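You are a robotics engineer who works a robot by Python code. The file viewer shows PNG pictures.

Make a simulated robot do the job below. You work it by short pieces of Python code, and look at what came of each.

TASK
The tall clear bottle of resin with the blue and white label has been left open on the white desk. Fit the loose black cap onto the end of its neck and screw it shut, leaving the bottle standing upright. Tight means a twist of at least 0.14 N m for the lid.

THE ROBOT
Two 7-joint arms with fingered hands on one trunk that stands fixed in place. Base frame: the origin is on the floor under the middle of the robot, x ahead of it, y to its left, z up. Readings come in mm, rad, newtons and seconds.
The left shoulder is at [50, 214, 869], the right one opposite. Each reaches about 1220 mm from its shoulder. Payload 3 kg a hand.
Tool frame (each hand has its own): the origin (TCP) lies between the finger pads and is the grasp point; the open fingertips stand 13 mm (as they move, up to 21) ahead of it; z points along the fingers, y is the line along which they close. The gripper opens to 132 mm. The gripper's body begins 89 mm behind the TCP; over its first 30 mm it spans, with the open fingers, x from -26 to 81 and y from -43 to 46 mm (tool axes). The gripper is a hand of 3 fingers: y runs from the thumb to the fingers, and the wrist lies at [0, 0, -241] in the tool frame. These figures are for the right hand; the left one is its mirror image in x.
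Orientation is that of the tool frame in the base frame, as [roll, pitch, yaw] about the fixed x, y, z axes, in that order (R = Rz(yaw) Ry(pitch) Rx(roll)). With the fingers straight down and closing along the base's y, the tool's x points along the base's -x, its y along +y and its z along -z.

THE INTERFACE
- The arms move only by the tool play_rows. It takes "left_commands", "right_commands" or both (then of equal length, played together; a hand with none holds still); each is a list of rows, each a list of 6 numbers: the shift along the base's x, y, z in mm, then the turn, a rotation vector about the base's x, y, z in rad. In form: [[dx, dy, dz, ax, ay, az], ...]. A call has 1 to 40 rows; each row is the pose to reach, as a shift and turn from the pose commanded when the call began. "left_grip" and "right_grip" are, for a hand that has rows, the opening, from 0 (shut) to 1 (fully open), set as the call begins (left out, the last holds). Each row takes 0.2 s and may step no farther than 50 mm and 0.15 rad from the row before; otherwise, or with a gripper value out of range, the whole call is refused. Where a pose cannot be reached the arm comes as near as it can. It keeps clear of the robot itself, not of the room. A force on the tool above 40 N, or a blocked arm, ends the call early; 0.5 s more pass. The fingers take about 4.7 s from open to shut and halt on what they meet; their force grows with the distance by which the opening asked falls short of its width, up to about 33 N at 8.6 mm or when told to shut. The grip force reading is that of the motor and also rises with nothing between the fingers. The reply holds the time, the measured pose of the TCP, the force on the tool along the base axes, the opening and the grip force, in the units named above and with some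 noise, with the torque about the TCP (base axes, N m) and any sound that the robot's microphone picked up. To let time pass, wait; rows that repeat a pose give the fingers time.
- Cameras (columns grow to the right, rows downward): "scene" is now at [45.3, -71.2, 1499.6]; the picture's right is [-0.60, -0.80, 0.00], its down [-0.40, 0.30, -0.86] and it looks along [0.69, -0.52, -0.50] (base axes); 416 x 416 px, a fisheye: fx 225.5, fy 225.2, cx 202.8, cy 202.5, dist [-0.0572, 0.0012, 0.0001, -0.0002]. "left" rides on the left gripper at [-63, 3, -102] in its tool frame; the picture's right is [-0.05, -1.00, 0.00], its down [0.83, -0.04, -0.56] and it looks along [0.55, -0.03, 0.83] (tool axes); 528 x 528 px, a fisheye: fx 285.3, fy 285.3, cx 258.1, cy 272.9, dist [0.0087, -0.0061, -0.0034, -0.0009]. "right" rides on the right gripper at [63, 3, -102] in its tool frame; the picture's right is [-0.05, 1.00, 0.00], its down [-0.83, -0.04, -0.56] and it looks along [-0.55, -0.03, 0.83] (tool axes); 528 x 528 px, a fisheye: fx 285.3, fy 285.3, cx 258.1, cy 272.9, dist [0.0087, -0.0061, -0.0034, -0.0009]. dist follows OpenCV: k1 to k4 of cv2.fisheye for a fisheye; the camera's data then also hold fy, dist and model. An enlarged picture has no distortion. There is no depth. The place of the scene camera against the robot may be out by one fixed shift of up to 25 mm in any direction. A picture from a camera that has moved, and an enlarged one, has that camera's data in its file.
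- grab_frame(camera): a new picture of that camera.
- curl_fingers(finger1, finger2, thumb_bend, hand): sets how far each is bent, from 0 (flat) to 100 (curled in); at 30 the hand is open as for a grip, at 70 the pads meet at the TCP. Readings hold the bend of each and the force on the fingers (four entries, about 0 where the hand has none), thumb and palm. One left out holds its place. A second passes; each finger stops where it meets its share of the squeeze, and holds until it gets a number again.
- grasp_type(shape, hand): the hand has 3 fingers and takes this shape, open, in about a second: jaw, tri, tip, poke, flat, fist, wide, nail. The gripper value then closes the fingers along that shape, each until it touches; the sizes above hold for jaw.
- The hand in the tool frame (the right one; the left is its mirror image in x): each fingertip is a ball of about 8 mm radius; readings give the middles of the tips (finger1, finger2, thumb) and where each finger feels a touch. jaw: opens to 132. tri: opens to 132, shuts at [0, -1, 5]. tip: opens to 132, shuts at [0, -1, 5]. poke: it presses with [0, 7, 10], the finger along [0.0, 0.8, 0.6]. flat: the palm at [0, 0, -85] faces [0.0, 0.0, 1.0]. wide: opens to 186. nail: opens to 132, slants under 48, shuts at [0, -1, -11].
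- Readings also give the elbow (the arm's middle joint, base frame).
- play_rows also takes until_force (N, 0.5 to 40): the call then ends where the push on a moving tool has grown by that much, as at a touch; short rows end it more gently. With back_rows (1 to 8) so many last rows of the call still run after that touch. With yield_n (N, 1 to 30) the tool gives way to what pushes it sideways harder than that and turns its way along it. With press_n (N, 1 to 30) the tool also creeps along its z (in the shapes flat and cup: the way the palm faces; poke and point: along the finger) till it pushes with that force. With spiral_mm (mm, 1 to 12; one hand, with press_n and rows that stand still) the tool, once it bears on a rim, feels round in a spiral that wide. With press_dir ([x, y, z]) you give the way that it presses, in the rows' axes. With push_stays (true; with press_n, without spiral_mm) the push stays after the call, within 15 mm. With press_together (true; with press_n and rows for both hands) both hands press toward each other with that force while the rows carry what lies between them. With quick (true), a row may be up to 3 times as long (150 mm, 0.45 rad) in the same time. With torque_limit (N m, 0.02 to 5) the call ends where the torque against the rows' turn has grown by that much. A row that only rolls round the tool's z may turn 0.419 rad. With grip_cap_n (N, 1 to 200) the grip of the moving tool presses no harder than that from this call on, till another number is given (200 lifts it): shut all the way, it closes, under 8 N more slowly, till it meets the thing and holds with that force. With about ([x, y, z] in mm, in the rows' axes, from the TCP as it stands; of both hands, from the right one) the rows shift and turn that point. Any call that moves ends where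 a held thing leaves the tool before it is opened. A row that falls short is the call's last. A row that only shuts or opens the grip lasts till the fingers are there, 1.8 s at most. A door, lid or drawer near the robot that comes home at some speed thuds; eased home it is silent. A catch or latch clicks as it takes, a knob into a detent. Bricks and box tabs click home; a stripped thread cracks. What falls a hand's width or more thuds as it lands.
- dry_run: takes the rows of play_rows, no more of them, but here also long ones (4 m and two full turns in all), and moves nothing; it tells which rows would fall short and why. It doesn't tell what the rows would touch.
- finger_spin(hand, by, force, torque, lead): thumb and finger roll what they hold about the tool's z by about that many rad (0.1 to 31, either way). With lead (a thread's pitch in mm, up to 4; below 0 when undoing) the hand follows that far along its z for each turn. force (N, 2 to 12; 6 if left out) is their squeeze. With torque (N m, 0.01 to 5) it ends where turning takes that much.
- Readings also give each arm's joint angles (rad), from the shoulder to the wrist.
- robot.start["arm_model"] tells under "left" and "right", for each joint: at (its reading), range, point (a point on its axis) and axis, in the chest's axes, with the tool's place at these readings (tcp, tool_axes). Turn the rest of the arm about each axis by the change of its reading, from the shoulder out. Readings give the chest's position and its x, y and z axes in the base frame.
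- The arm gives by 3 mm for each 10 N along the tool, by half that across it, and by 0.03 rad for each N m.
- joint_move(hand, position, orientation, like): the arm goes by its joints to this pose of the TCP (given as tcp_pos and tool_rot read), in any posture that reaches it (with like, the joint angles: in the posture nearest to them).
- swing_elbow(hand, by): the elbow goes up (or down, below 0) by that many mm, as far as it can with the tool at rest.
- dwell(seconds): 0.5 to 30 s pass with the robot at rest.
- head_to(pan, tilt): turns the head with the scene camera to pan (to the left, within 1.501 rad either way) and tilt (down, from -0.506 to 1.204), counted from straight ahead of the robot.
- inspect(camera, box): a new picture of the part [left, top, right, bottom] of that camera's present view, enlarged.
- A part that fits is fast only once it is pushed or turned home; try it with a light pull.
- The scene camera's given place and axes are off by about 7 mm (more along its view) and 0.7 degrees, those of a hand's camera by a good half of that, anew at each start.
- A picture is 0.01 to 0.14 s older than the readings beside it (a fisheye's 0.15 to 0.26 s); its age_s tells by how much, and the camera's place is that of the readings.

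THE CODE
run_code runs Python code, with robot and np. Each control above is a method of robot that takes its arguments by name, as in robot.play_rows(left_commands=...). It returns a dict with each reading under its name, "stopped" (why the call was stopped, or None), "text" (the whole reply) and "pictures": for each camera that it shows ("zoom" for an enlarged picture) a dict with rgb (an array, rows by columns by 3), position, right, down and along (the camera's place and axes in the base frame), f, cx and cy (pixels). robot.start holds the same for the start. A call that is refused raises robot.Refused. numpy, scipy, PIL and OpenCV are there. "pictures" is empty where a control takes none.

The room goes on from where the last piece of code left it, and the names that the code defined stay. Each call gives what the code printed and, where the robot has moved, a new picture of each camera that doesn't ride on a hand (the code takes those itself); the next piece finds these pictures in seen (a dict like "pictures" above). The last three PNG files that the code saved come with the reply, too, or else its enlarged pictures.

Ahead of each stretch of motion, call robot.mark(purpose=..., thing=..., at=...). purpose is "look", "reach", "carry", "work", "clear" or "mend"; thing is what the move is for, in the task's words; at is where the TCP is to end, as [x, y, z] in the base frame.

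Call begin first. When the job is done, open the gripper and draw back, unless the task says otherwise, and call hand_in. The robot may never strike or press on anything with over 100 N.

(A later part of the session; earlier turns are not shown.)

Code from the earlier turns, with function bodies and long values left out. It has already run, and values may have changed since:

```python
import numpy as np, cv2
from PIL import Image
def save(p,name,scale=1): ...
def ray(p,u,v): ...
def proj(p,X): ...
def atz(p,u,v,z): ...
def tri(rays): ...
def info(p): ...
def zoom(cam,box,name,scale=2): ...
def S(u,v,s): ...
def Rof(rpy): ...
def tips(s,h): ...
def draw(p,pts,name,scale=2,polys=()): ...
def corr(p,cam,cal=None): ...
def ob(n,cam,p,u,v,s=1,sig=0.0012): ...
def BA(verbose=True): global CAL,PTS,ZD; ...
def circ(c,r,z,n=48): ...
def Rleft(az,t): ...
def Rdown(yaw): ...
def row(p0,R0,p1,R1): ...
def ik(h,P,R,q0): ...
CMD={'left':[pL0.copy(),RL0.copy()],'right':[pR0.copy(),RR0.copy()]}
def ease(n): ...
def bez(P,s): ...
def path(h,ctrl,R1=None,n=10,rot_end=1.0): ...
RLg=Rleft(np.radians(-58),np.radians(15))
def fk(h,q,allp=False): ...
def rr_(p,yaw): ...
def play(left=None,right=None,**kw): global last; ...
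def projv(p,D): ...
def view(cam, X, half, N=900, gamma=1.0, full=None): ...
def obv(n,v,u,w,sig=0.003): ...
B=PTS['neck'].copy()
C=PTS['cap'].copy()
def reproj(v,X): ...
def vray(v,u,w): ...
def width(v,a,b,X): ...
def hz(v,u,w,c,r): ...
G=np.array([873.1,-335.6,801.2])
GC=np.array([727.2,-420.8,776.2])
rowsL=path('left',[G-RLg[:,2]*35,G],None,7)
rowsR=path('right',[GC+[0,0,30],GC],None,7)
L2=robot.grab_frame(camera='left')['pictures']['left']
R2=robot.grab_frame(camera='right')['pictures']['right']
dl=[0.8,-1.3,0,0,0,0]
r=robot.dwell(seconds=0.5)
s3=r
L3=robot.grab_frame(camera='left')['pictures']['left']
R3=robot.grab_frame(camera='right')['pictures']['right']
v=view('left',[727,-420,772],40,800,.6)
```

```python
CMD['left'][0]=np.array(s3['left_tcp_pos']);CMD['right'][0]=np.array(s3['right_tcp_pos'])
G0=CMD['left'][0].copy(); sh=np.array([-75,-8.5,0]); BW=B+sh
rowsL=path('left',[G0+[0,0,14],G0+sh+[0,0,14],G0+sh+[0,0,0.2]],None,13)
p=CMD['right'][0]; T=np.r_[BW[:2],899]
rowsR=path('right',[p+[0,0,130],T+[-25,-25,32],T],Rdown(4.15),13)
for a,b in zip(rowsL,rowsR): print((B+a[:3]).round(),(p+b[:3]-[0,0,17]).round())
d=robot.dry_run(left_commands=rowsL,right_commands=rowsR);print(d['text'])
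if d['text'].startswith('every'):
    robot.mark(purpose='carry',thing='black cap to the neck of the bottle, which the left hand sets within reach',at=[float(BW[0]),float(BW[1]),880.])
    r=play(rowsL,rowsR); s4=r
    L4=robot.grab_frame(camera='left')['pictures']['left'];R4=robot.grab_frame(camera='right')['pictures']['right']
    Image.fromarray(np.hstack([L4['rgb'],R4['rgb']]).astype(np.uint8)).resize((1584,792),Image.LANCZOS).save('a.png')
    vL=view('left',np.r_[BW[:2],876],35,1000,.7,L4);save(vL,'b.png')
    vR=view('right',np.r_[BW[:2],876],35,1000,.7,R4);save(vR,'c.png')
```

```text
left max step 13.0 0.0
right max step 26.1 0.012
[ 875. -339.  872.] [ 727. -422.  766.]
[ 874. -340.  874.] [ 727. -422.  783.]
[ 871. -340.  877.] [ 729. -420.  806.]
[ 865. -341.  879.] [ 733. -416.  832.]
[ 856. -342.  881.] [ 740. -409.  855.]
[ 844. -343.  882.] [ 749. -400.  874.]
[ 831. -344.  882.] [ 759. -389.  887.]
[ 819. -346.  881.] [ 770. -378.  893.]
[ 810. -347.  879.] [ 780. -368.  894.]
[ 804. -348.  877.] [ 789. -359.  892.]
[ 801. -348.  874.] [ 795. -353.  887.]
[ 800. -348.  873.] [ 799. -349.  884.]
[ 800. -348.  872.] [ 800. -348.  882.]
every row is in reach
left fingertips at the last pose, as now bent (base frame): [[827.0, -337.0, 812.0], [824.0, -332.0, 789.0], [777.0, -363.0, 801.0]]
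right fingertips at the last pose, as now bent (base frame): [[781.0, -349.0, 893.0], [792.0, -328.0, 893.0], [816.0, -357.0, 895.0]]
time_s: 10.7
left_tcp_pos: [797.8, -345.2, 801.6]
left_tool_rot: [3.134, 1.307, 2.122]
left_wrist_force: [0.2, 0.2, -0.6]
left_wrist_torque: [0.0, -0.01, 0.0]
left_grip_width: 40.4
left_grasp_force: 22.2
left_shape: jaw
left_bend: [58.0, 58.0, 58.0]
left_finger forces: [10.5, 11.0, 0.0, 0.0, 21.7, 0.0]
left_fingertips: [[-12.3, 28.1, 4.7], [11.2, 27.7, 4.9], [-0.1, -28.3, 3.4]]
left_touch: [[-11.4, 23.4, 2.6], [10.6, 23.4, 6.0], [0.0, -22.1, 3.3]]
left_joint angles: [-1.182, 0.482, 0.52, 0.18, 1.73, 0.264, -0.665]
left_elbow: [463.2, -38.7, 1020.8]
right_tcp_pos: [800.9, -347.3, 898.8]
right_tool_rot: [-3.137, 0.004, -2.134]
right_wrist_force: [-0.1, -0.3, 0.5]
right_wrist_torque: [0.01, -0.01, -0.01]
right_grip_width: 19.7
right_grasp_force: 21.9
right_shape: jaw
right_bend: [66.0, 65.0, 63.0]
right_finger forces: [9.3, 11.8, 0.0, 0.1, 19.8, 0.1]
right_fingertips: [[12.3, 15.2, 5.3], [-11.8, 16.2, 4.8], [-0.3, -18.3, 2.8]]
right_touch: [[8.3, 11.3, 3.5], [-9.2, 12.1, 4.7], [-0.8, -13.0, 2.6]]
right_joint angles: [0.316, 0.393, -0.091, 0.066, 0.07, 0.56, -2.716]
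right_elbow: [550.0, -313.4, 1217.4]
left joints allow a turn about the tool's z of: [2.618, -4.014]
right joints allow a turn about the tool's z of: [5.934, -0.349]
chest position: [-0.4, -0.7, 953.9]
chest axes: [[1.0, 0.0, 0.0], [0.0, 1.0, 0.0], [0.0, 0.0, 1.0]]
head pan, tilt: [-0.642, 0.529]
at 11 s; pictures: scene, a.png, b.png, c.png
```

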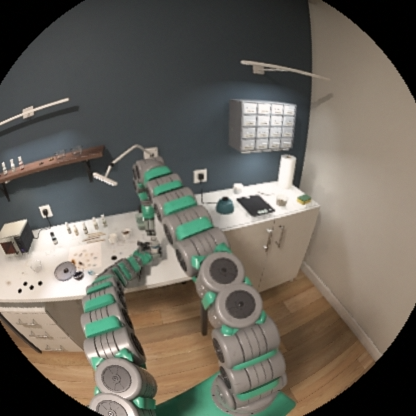

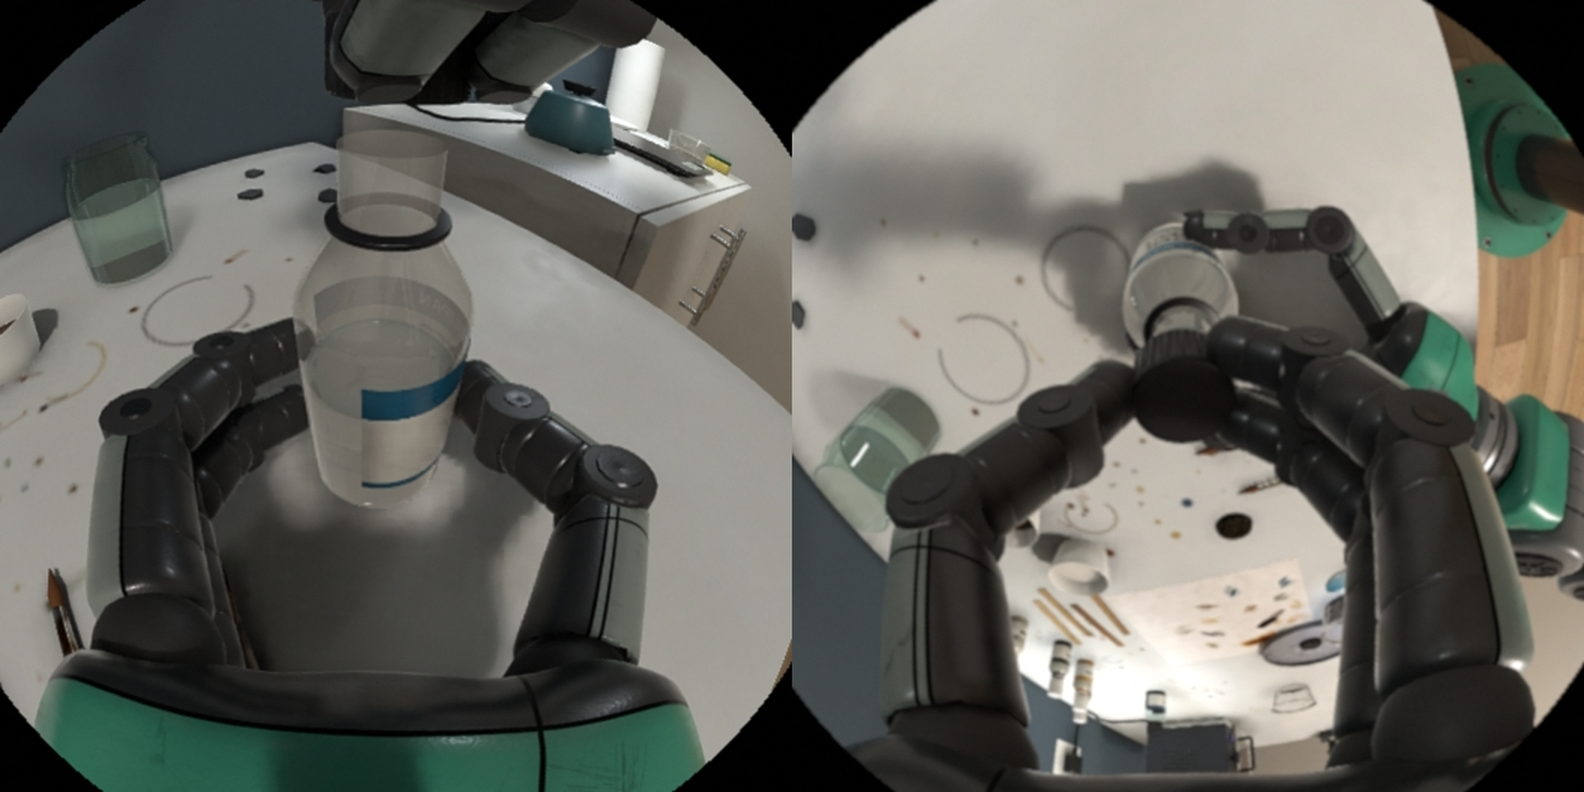

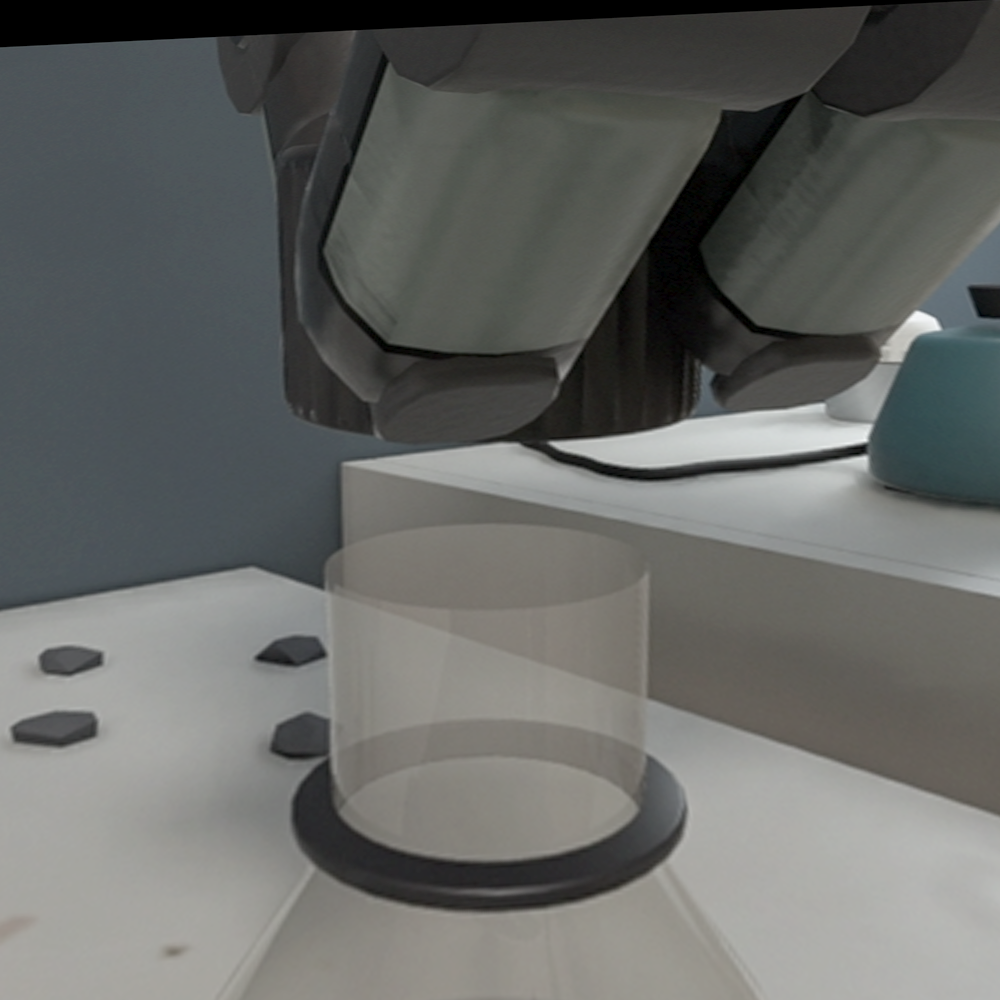

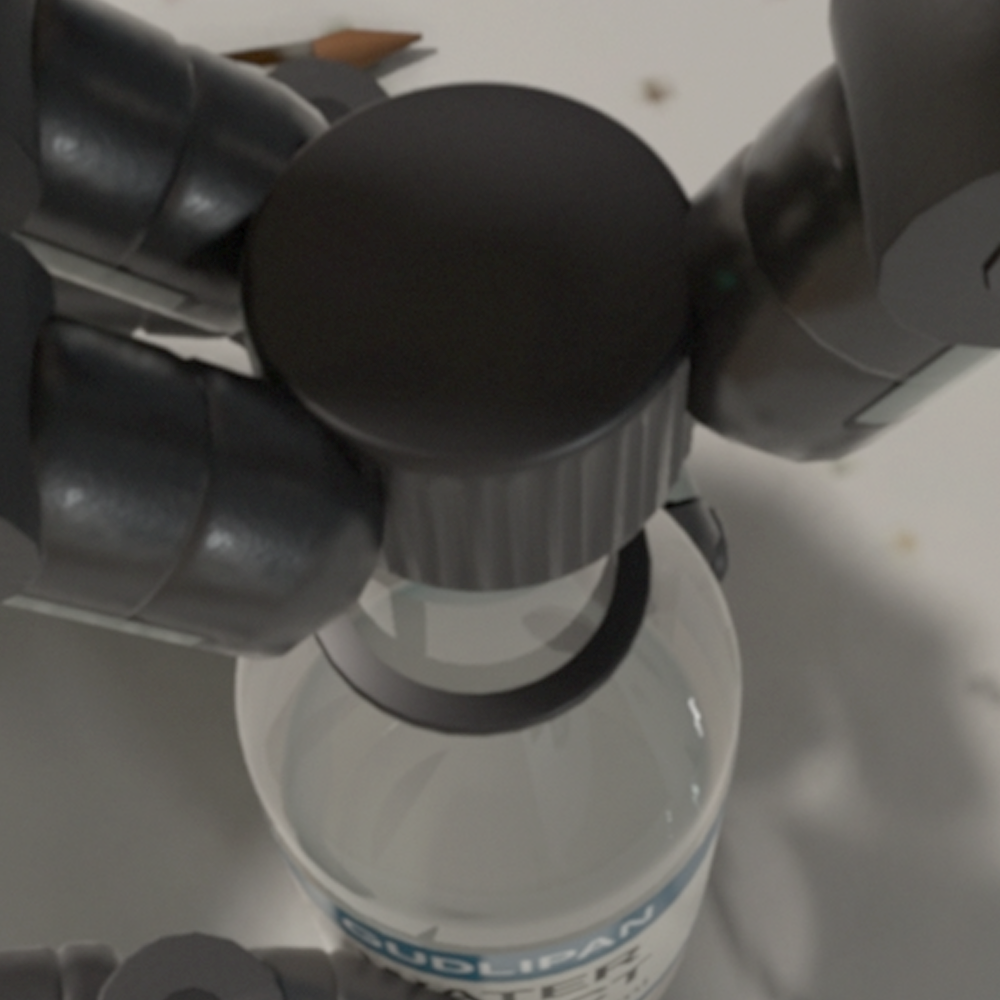

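```python
zs=[3,7,11,14,16.5,18.5,20,21.5,23,24.5,26]
r=play(right=[[0.1,0.2,-z,0,0,0] for z in zs],until_force=4); s5=r
def look():
    global vL,vR
    L=robot.grab_frame(camera='left')['pictures']['left'];R=robot.grab_frame(camera='right')['pictures']['right']
    Image.fromarray(np.hstack([L['rgb'],R['rgb']]).astype(np.uint8)).resize((1584,792),Image.LANCZOS).save('a.png')
    vL=view('left',np.r_[BW[:2],866],35,1000,.7,L);save(vL,'b.png')
    vR=view('right',np.r_[BW[:2],866],35,800,.7,R);save(vR,'c.png')
look()
```

```text
time_s: 12.3
left_tcp_pos: [797.9, -345.2, 801.5]
left_tool_rot: [3.136, 1.305, 2.123]
left_wrist_force: [-0.3, 0.8, -0.9]
left_wrist_torque: [0.0, 0.0, 0.01]
left_grip_width: 40.4
left_grasp_force: 22.2
left_shape: jaw
left_bend: [58.0, 58.0, 58.0]
left_finger forces: [10.8, 11.0, 0.0, 0.0, 21.7, 0.0]
left_fingertips: [[-12.3, 28.1, 4.7], [11.2, 27.7, 4.9], [-0.1, -28.3, 3.4]]
left_touch: [[-11.4, 22.8, 3.0], [11.6, 22.5, 6.4], [0.1, -21.6, 2.7]]
left_joint angles: [-1.182, 0.482, 0.518, 0.18, 1.73, 0.264, -0.663]
left_elbow: [461.9, -39.4, 1021.3]
right_tcp_pos: [800.3, -346.8, 888.3]
right_tool_rot: [-3.137, 0.004, -2.134]
right_wrist_force: [0.7, 0.0, 2.8]
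right_wrist_torque: [0.03, -0.01, -0.02]
right_grip_width: 20.2
right_grasp_force: 22.1
right_shape: jaw
right_bend: [66.0, 65.0, 63.0]
right_finger forces: [9.4, 12.8, 0.1, 0.0, 20.6, 0.1]
right_fingertips: [[12.3, 15.2, 5.3], [-11.8, 16.2, 4.8], [-0.3, -18.3, 2.8]]
right_touch: [[7.7, 11.0, 4.1], [-9.2, 11.9, 6.0], [-1.7, -13.0, 3.0]]
right_joint angles: [0.318, 0.393, -0.093, 0.077, 0.073, 0.548, -2.717]
right_elbow: [552.3, -313.7, 1216.6]
right joints allow a turn about the tool's z of: [5.934, -0.349]
chest position: [-0.4, -0.7, 953.9]
chest axes: [[1.0, 0.0, 0.0], [0.0, 1.0, 0.0], [0.0, 0.0, 1.0]]
head pan, tilt: [-0.642, 0.529]
stopped in row 5 (right hand): the force on the tool changed by as much as was asked; the commanded pose now lies on the row's line, as far along as the tool got
at 12 s; pictures: scene, a.png, b.png, c.png
```

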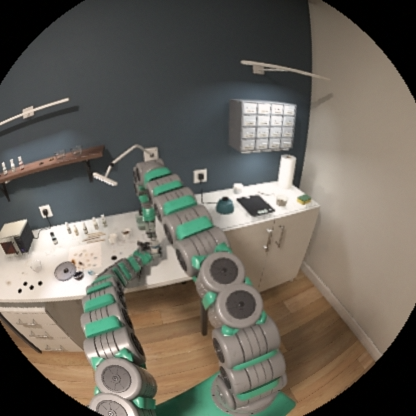

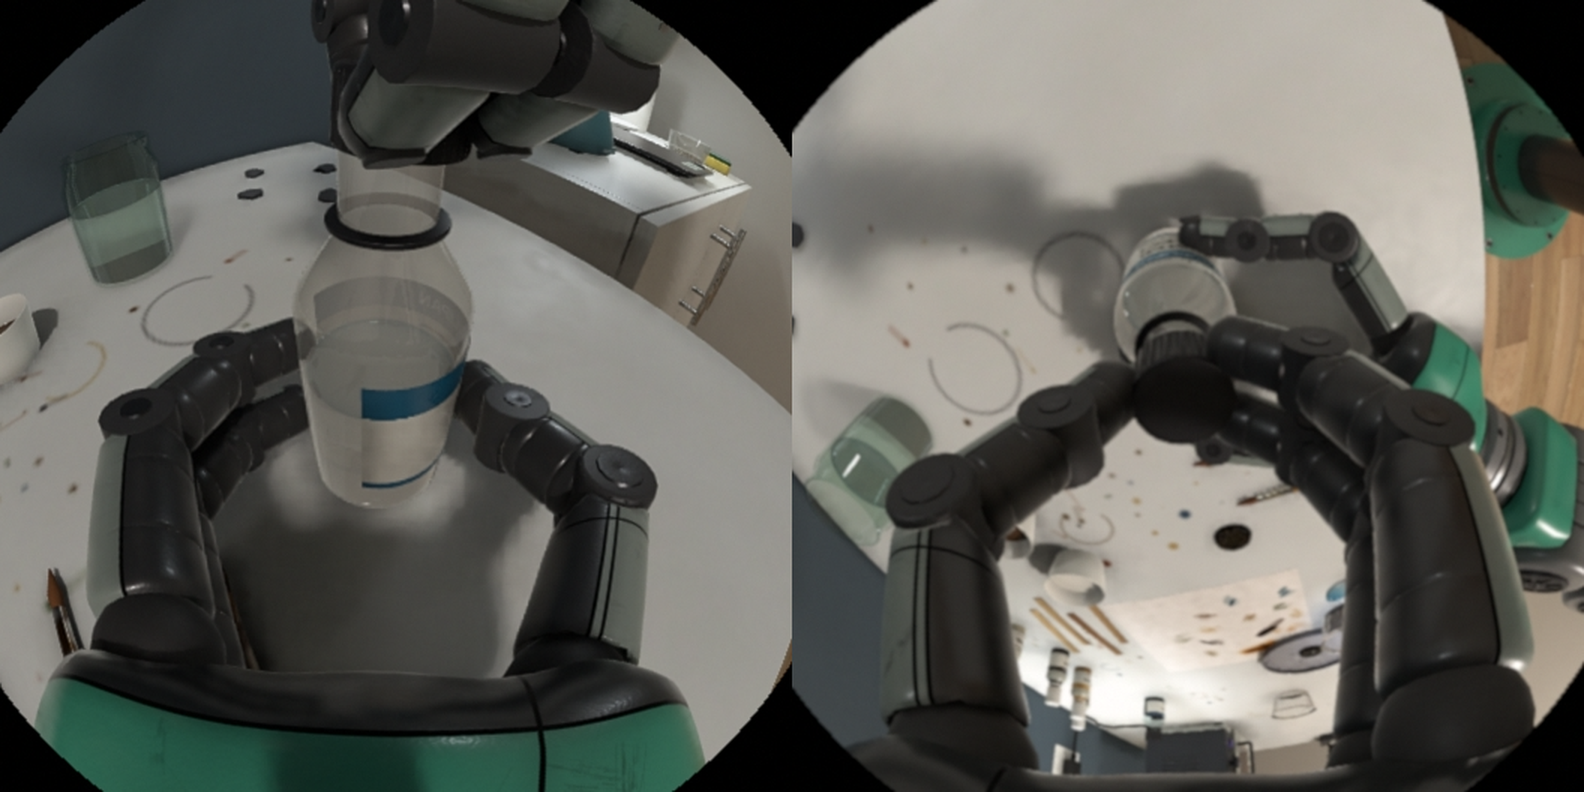

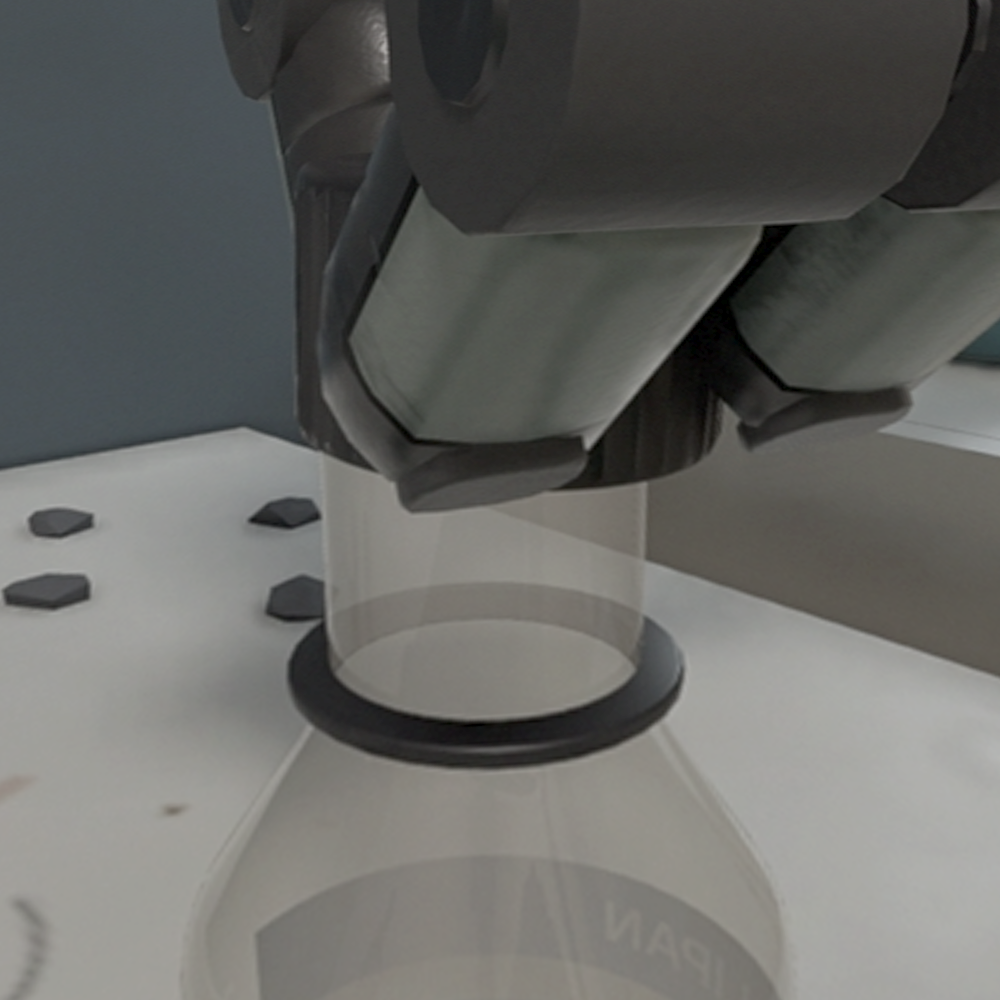

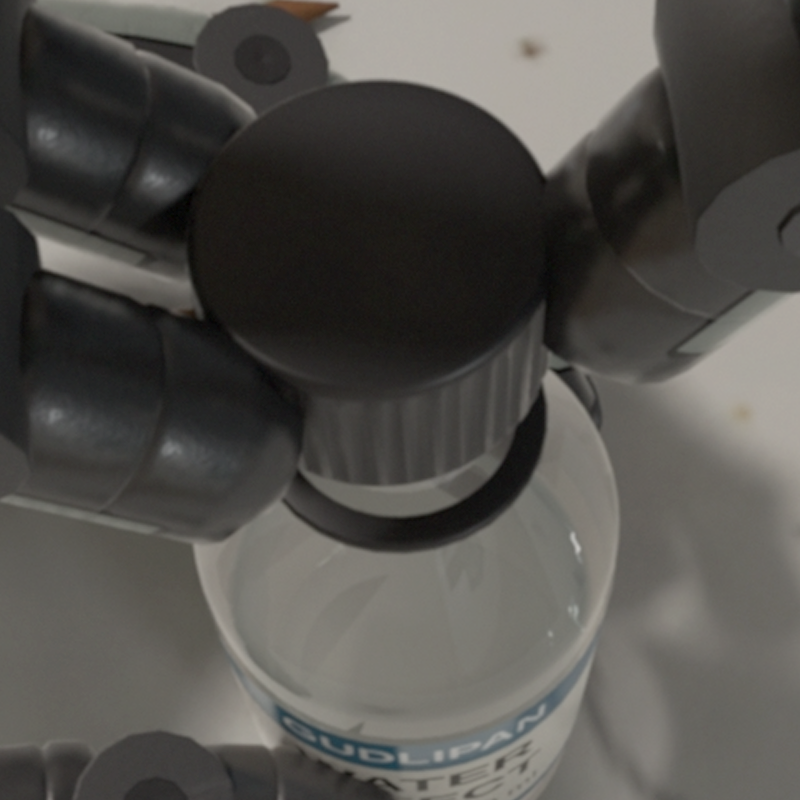

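```python
rows=[[0.8,0,0.8,0,0,0],[2.1,-0.1,0.6,0,0,0]]+[[2.1,-0.1,-z,0,0,0] for z in (0.8,2.5,4.5,6.5,8.5,10.5,12.5,14.5,16)]
r=play(right=rows,until_force=5); s6=r
look()
```

```text
time_s: 14.9
left_tcp_pos: [798.3, -345.3, 801.4]
left_tool_rot: [3.139, 1.304, 2.128]
left_wrist_force: [0.4, 0.2, -0.7]
left_wrist_torque: [0.01, 0.06, -0.01]
left_grip_width: 40.4
left_grasp_force: 21.7
left_shape: jaw
left_bend: [58.0, 58.0, 58.0]
left_finger forces: [11.2, 11.2, 0.0, 0.0, 21.5, 0.0]
left_fingertips: [[-12.3, 28.1, 4.7], [11.2, 27.7, 4.9], [-0.1, -28.3, 3.4]]
left_touch: [[-10.7, 22.2, 2.6], [11.3, 23.3, 5.9], [0.1, -23.0, 3.4]]
left_joint angles: [-1.18, 0.482, 0.518, 0.18, 1.73, 0.264, -0.661]
left_elbow: [461.9, -39.4, 1021.3]
right_tcp_pos: [801.9, -346.7, 878.4]
right_tool_rot: [-3.139, 0.004, -2.134]
right_wrist_force: [-1.2, -0.5, 1.4]
right_wrist_torque: [0.01, 0.03, 0.03]
right_grip_width: 20.1
right_grasp_force: 22.1
right_shape: jaw
right_bend: [67.0, 65.0, 63.0]
right_finger forces: [10.5, 12.7, 0.1, 0.1, 20.9, 0.0]
right_fingertips: [[11.4, 14.2, 3.3], [-11.8, 16.2, 4.8], [-0.1, -19.0, 3.2]]
right_touch: [[8.1, 11.0, 3.8], [-9.3, 11.6, 5.0], [-1.0, -13.0, 2.4]]
right_joint angles: [0.318, 0.398, -0.094, 0.075, 0.07, 0.545, -2.714]
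right_elbow: [554.1, -313.6, 1208.0]
right joints allow a turn about the tool's z of: [5.934, -0.349]
chest position: [-0.4, -0.7, 953.9]
chest axes: [[1.0, 0.0, 0.0], [0.0, 1.0, 0.0], [0.0, 0.0, 1.0]]
head pan, tilt: [-0.642, 0.529]
stopped in row 10 (right hand): the force on the tool changed by as much as was asked; the commanded pose now lies on the row's line, as far along as the tool got
at 15 s; pictures: scene, a.png, b.png, c.png
```

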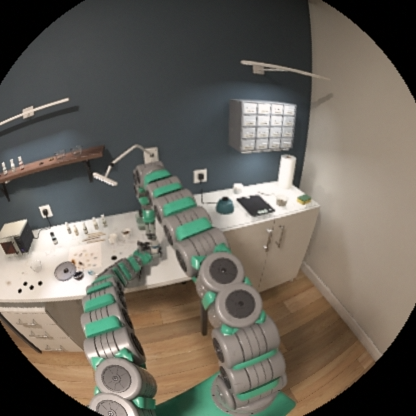

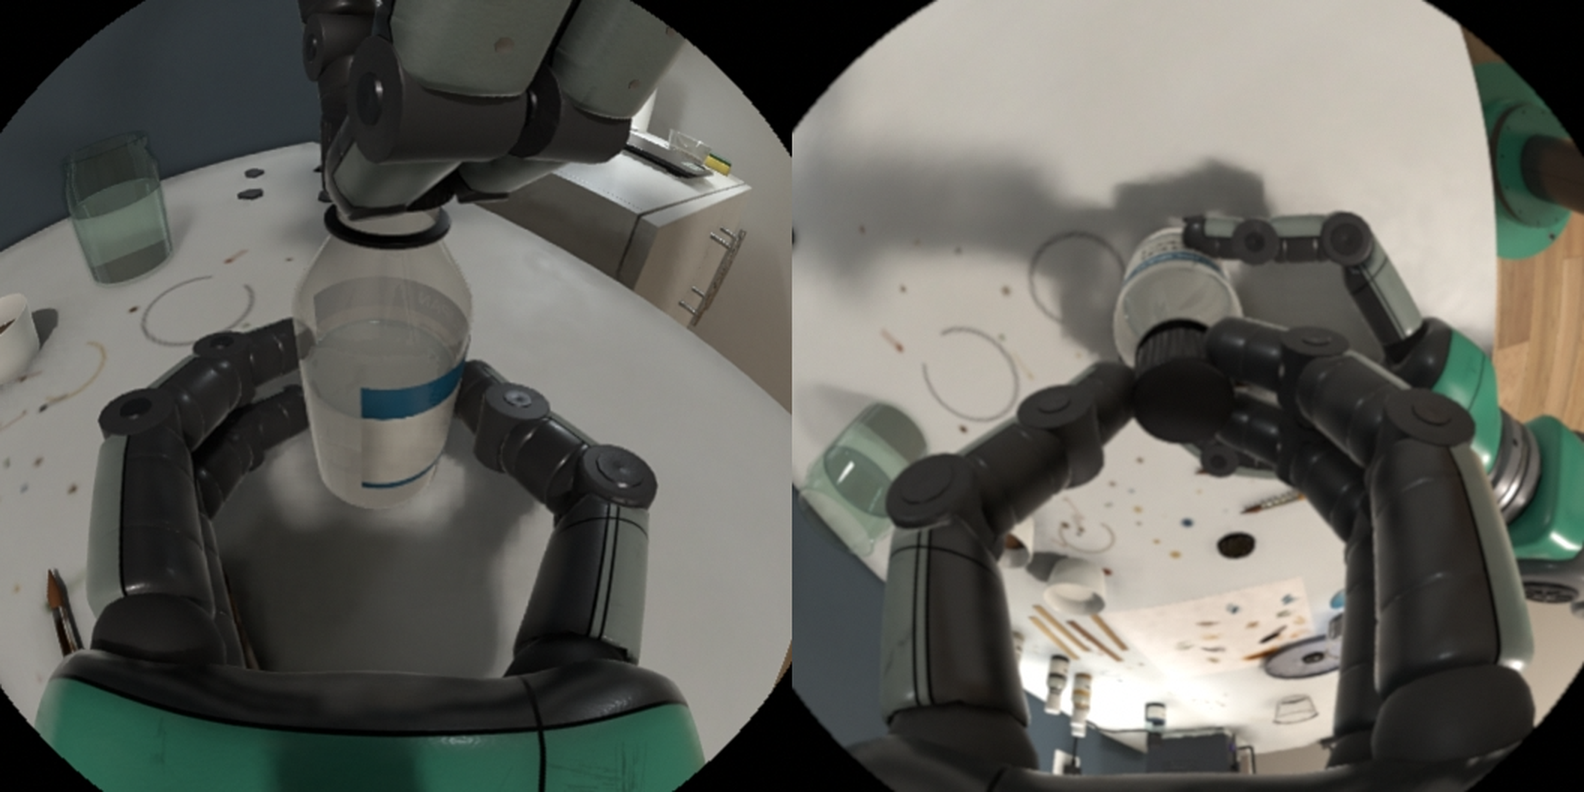

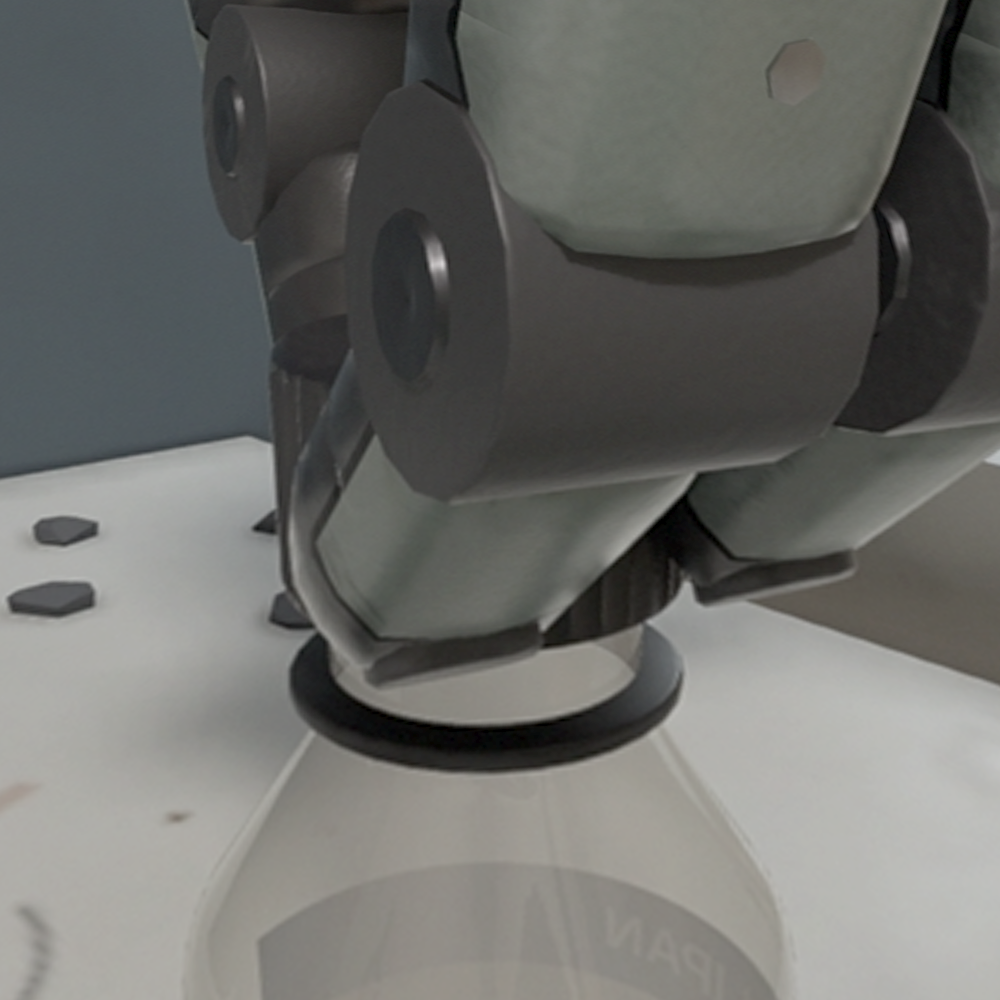

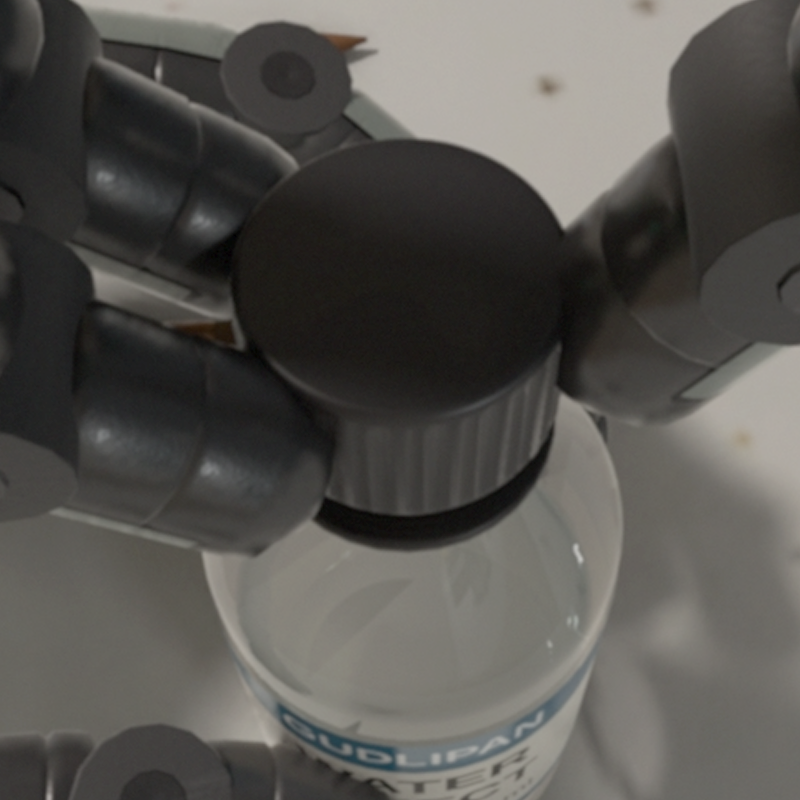

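```python
robot.mark(purpose='work',thing='black cap, screwed shut on the bottle',at=[802.,-347.,874.])
n=39
rows=[[0,0,0,0,0,-0.145*(i+1)] for i in range(n)]
r=play(right=rows,press_n=4,torque_limit=0.13,about=[0.2,1.0,0]); s7=r
look()
```

```text
time_s: 21.9
left_tcp_pos: [797.9, -345.0, 801.2]
left_tool_rot: [3.134, 1.304, 2.116]
left_wrist_force: [0.0, 1.0, -1.3]
left_wrist_torque: [0.07, 0.02, -0.05]
left_grip_width: 40.0
left_grasp_force: 22.7
left_shape: jaw
left_bend: [58.0, 58.0, 58.0]
left_finger forces: [10.5, 11.2, 0.0, 0.0, 19.9, 0.0]
left_fingertips: [[-12.3, 28.1, 4.7], [11.2, 27.7, 4.9], [0.2, -29.3, 3.3]]
left_touch: [[-11.4, 23.1, 3.0], [10.7, 22.7, 6.3], [-0.8, -22.3, 3.6]]
left_joint angles: [-1.175, 0.482, 0.517, 0.18, 1.721, 0.265, -0.66]
left_elbow: [462.8, -39.4, 1023.0]
right_tcp_pos: [803.2, -347.0, 874.4]
right_tool_rot: [3.137, 0.006, -0.416]
right_wrist_force: [-0.3, -0.3, 0.9]
right_wrist_torque: [-0.05, 0.03, 0.01]
right_grip_width: 20.9
right_grasp_force: 21.8
right_shape: jaw
right_bend: [67.0, 65.0, 63.0]
right_finger forces: [10.1, 12.6, 0.0, 0.1, 19.9, 0.1]
right_fingertips: [[11.7, 14.4, 5.2], [-11.8, 16.2, 4.8], [-0.1, -19.0, 3.2]]
right_touch: [[8.3, 11.0, 5.0], [-9.3, 11.9, 4.6], [0.0, -12.8, 3.5]]
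right_joint angles: [-0.307, 0.497, 0.319, -0.093, -0.059, 0.668, 1.634]
right_elbow: [570.6, -259.5, 1135.4]
right joints allow a turn about the tool's z of: [1.222, -4.887]
chest position: [-0.4, -0.7, 953.9]
chest axes: [[1.0, 0.0, 0.0], [0.0, 1.0, 0.0], [0.0, 0.0, 1.0]]
head pan, tilt: [-0.642, 0.529]
stopped in row 33 (right hand): the torque grew by the amount asked; the commanded pose is now the measured one
at 22 s; pictures: scene, a.png, b.png, c.png
```

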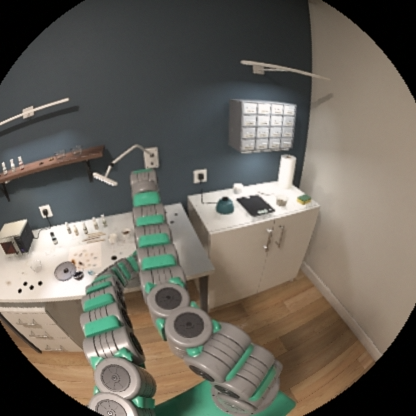

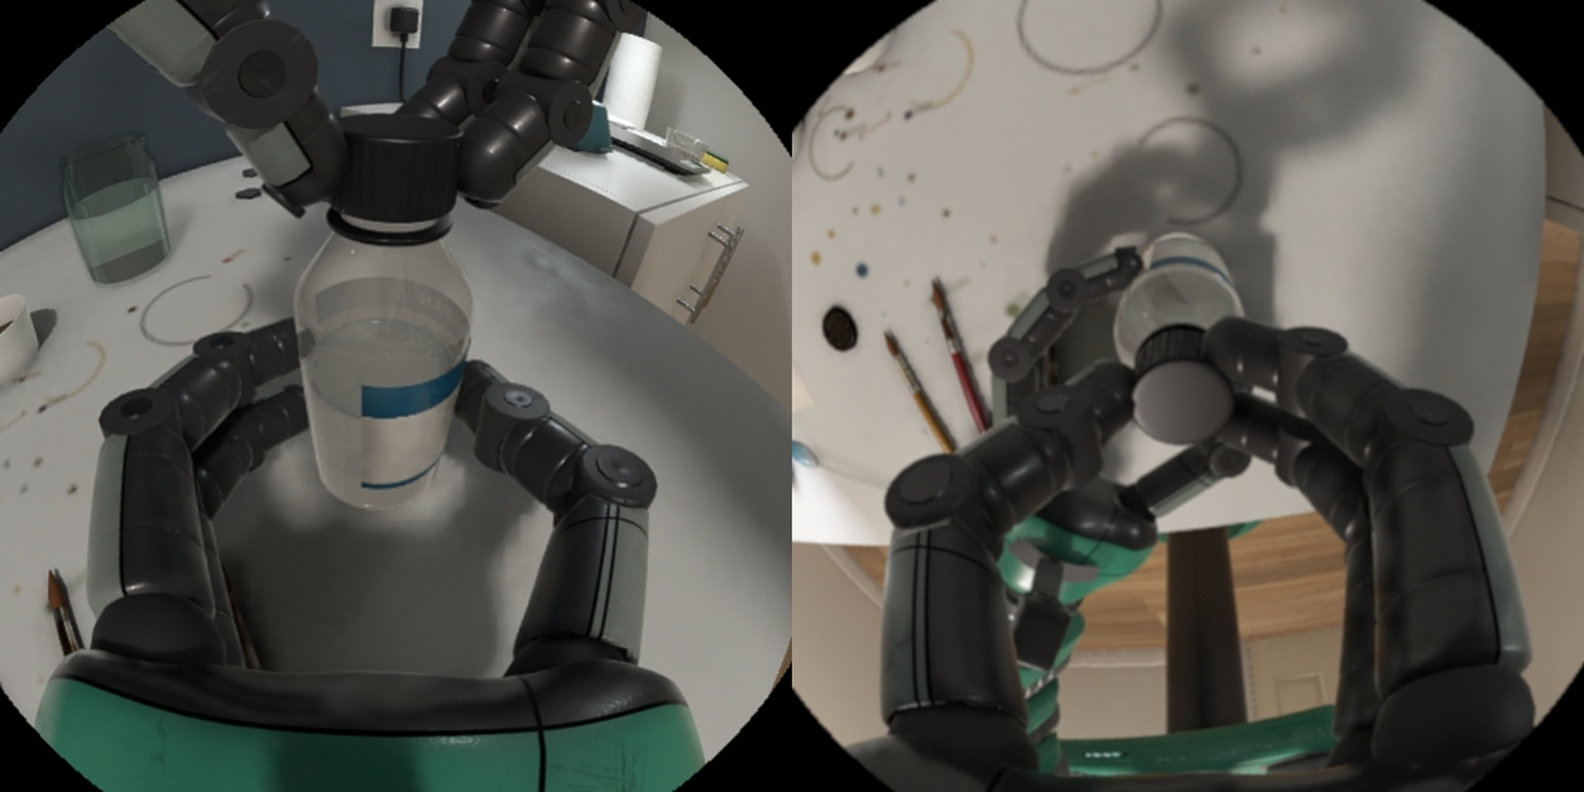

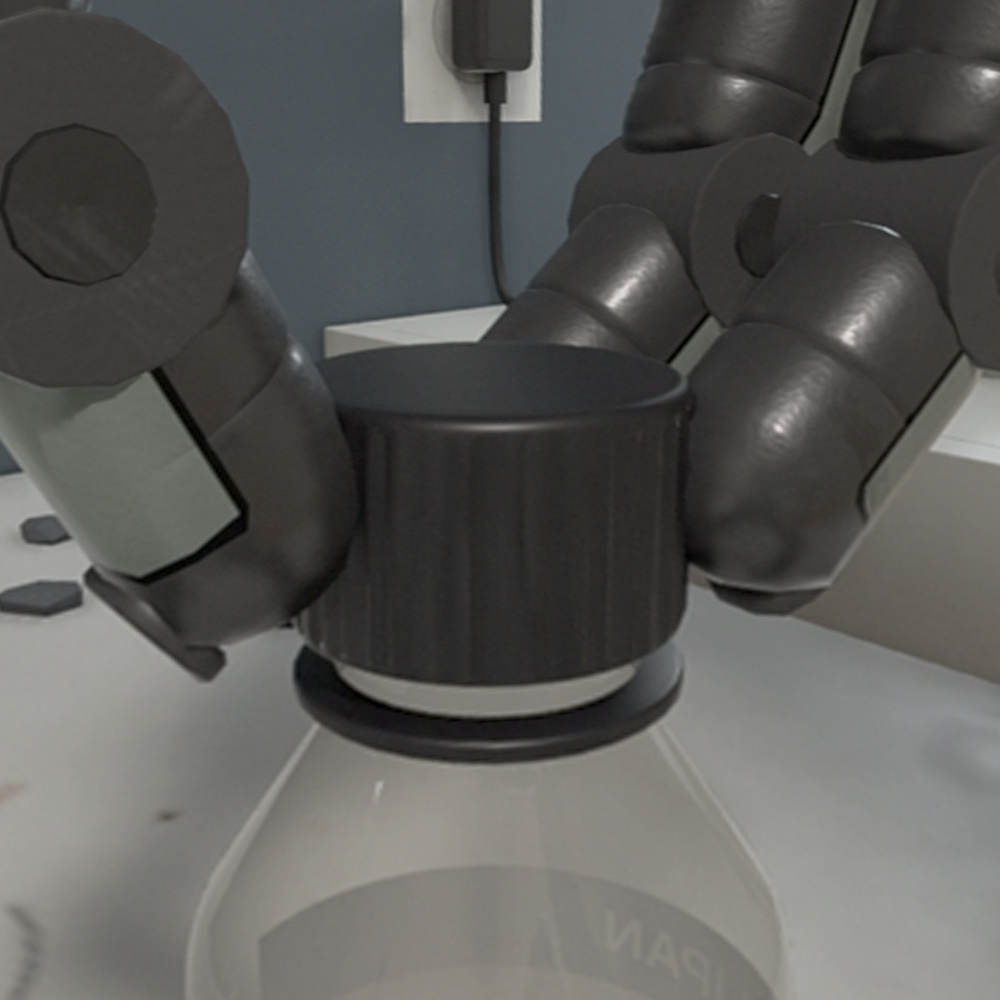

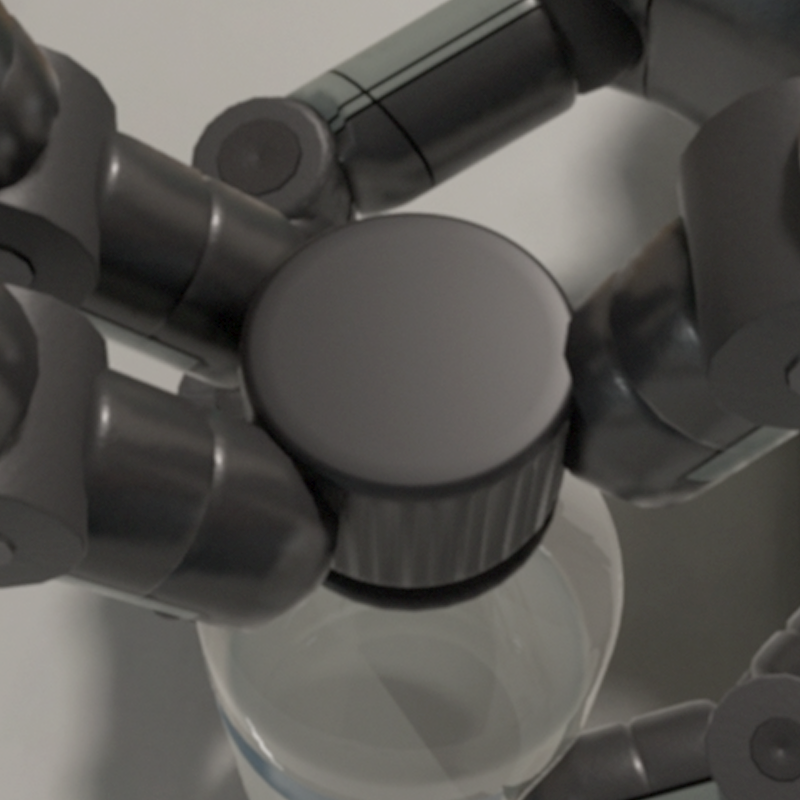

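```python
rows=[[0,0,0,0,0,-0.04*(i+1)] for i in range(20)]
r=play(right=rows,press_n=3,torque_limit=0.2); s8=r
look()
```

```text
time_s: 23.7
left_tcp_pos: [799.5, -343.8, 802.0]
left_tool_rot: [3.132, 1.302, 2.103]
left_wrist_force: [0.3, 0.1, -0.9]
left_wrist_torque: [0.05, -0.04, -0.17]
left_grip_width: 40.0
left_grasp_force: 21.6
left_shape: jaw
left_bend: [58.0, 58.0, 58.0]
left_finger forces: [11.2, 11.6, 0.1, 0.1, 20.4, 0.0]
left_fingertips: [[-12.3, 28.1, 4.7], [11.2, 27.7, 4.9], [0.2, -29.3, 3.3]]
left_touch: [[-10.9, 22.8, 3.3], [10.0, 23.5, 6.3], [0.2, -22.0, 2.9]]
left_joint angles: [-1.164, 0.482, 0.511, 0.18, 1.71, 0.267, -0.653]
left_elbow: [466.0, -37.3, 1021.9]
right_tcp_pos: [803.2, -346.9, 874.3]
right_tool_rot: [3.13, 0.0, -0.555]
right_wrist_force: [0.1, -0.3, 0.8]
right_wrist_torque: [-0.08, 0.06, 0.19]
right_grip_width: 20.9
right_grasp_force: 22.2
right_shape: jaw
right_bend: [67.0, 65.0, 63.0]
right_finger forces: [11.5, 12.7, 0.0, 0.1, 20.1, 0.1]
right_fingertips: [[11.7, 14.4, 5.2], [-11.8, 16.2, 4.8], [-0.1, -19.0, 3.2]]
right_touch: [[7.6, 10.8, 4.1], [-9.3, 11.9, 5.0], [0.2, -12.2, 2.5]]
right_joint angles: [-0.312, 0.499, 0.321, -0.094, -0.059, 0.67, 1.772]
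right_elbow: [571.3, -255.7, 1135.8]
right joints allow a turn about the tool's z of: [1.222, -5.061]
chest position: [-0.4, -0.7, 953.9]
chest axes: [[1.0, 0.0, 0.0], [0.0, 1.0, 0.0], [0.0, 0.0, 1.0]]
head pan, tilt: [-0.642, 0.529]
stopped in row 5 (right hand): the torque grew by the amount asked; the commanded pose is now the measured one
at 24 s; pictures: scene, a.png, b.png, c.png
```

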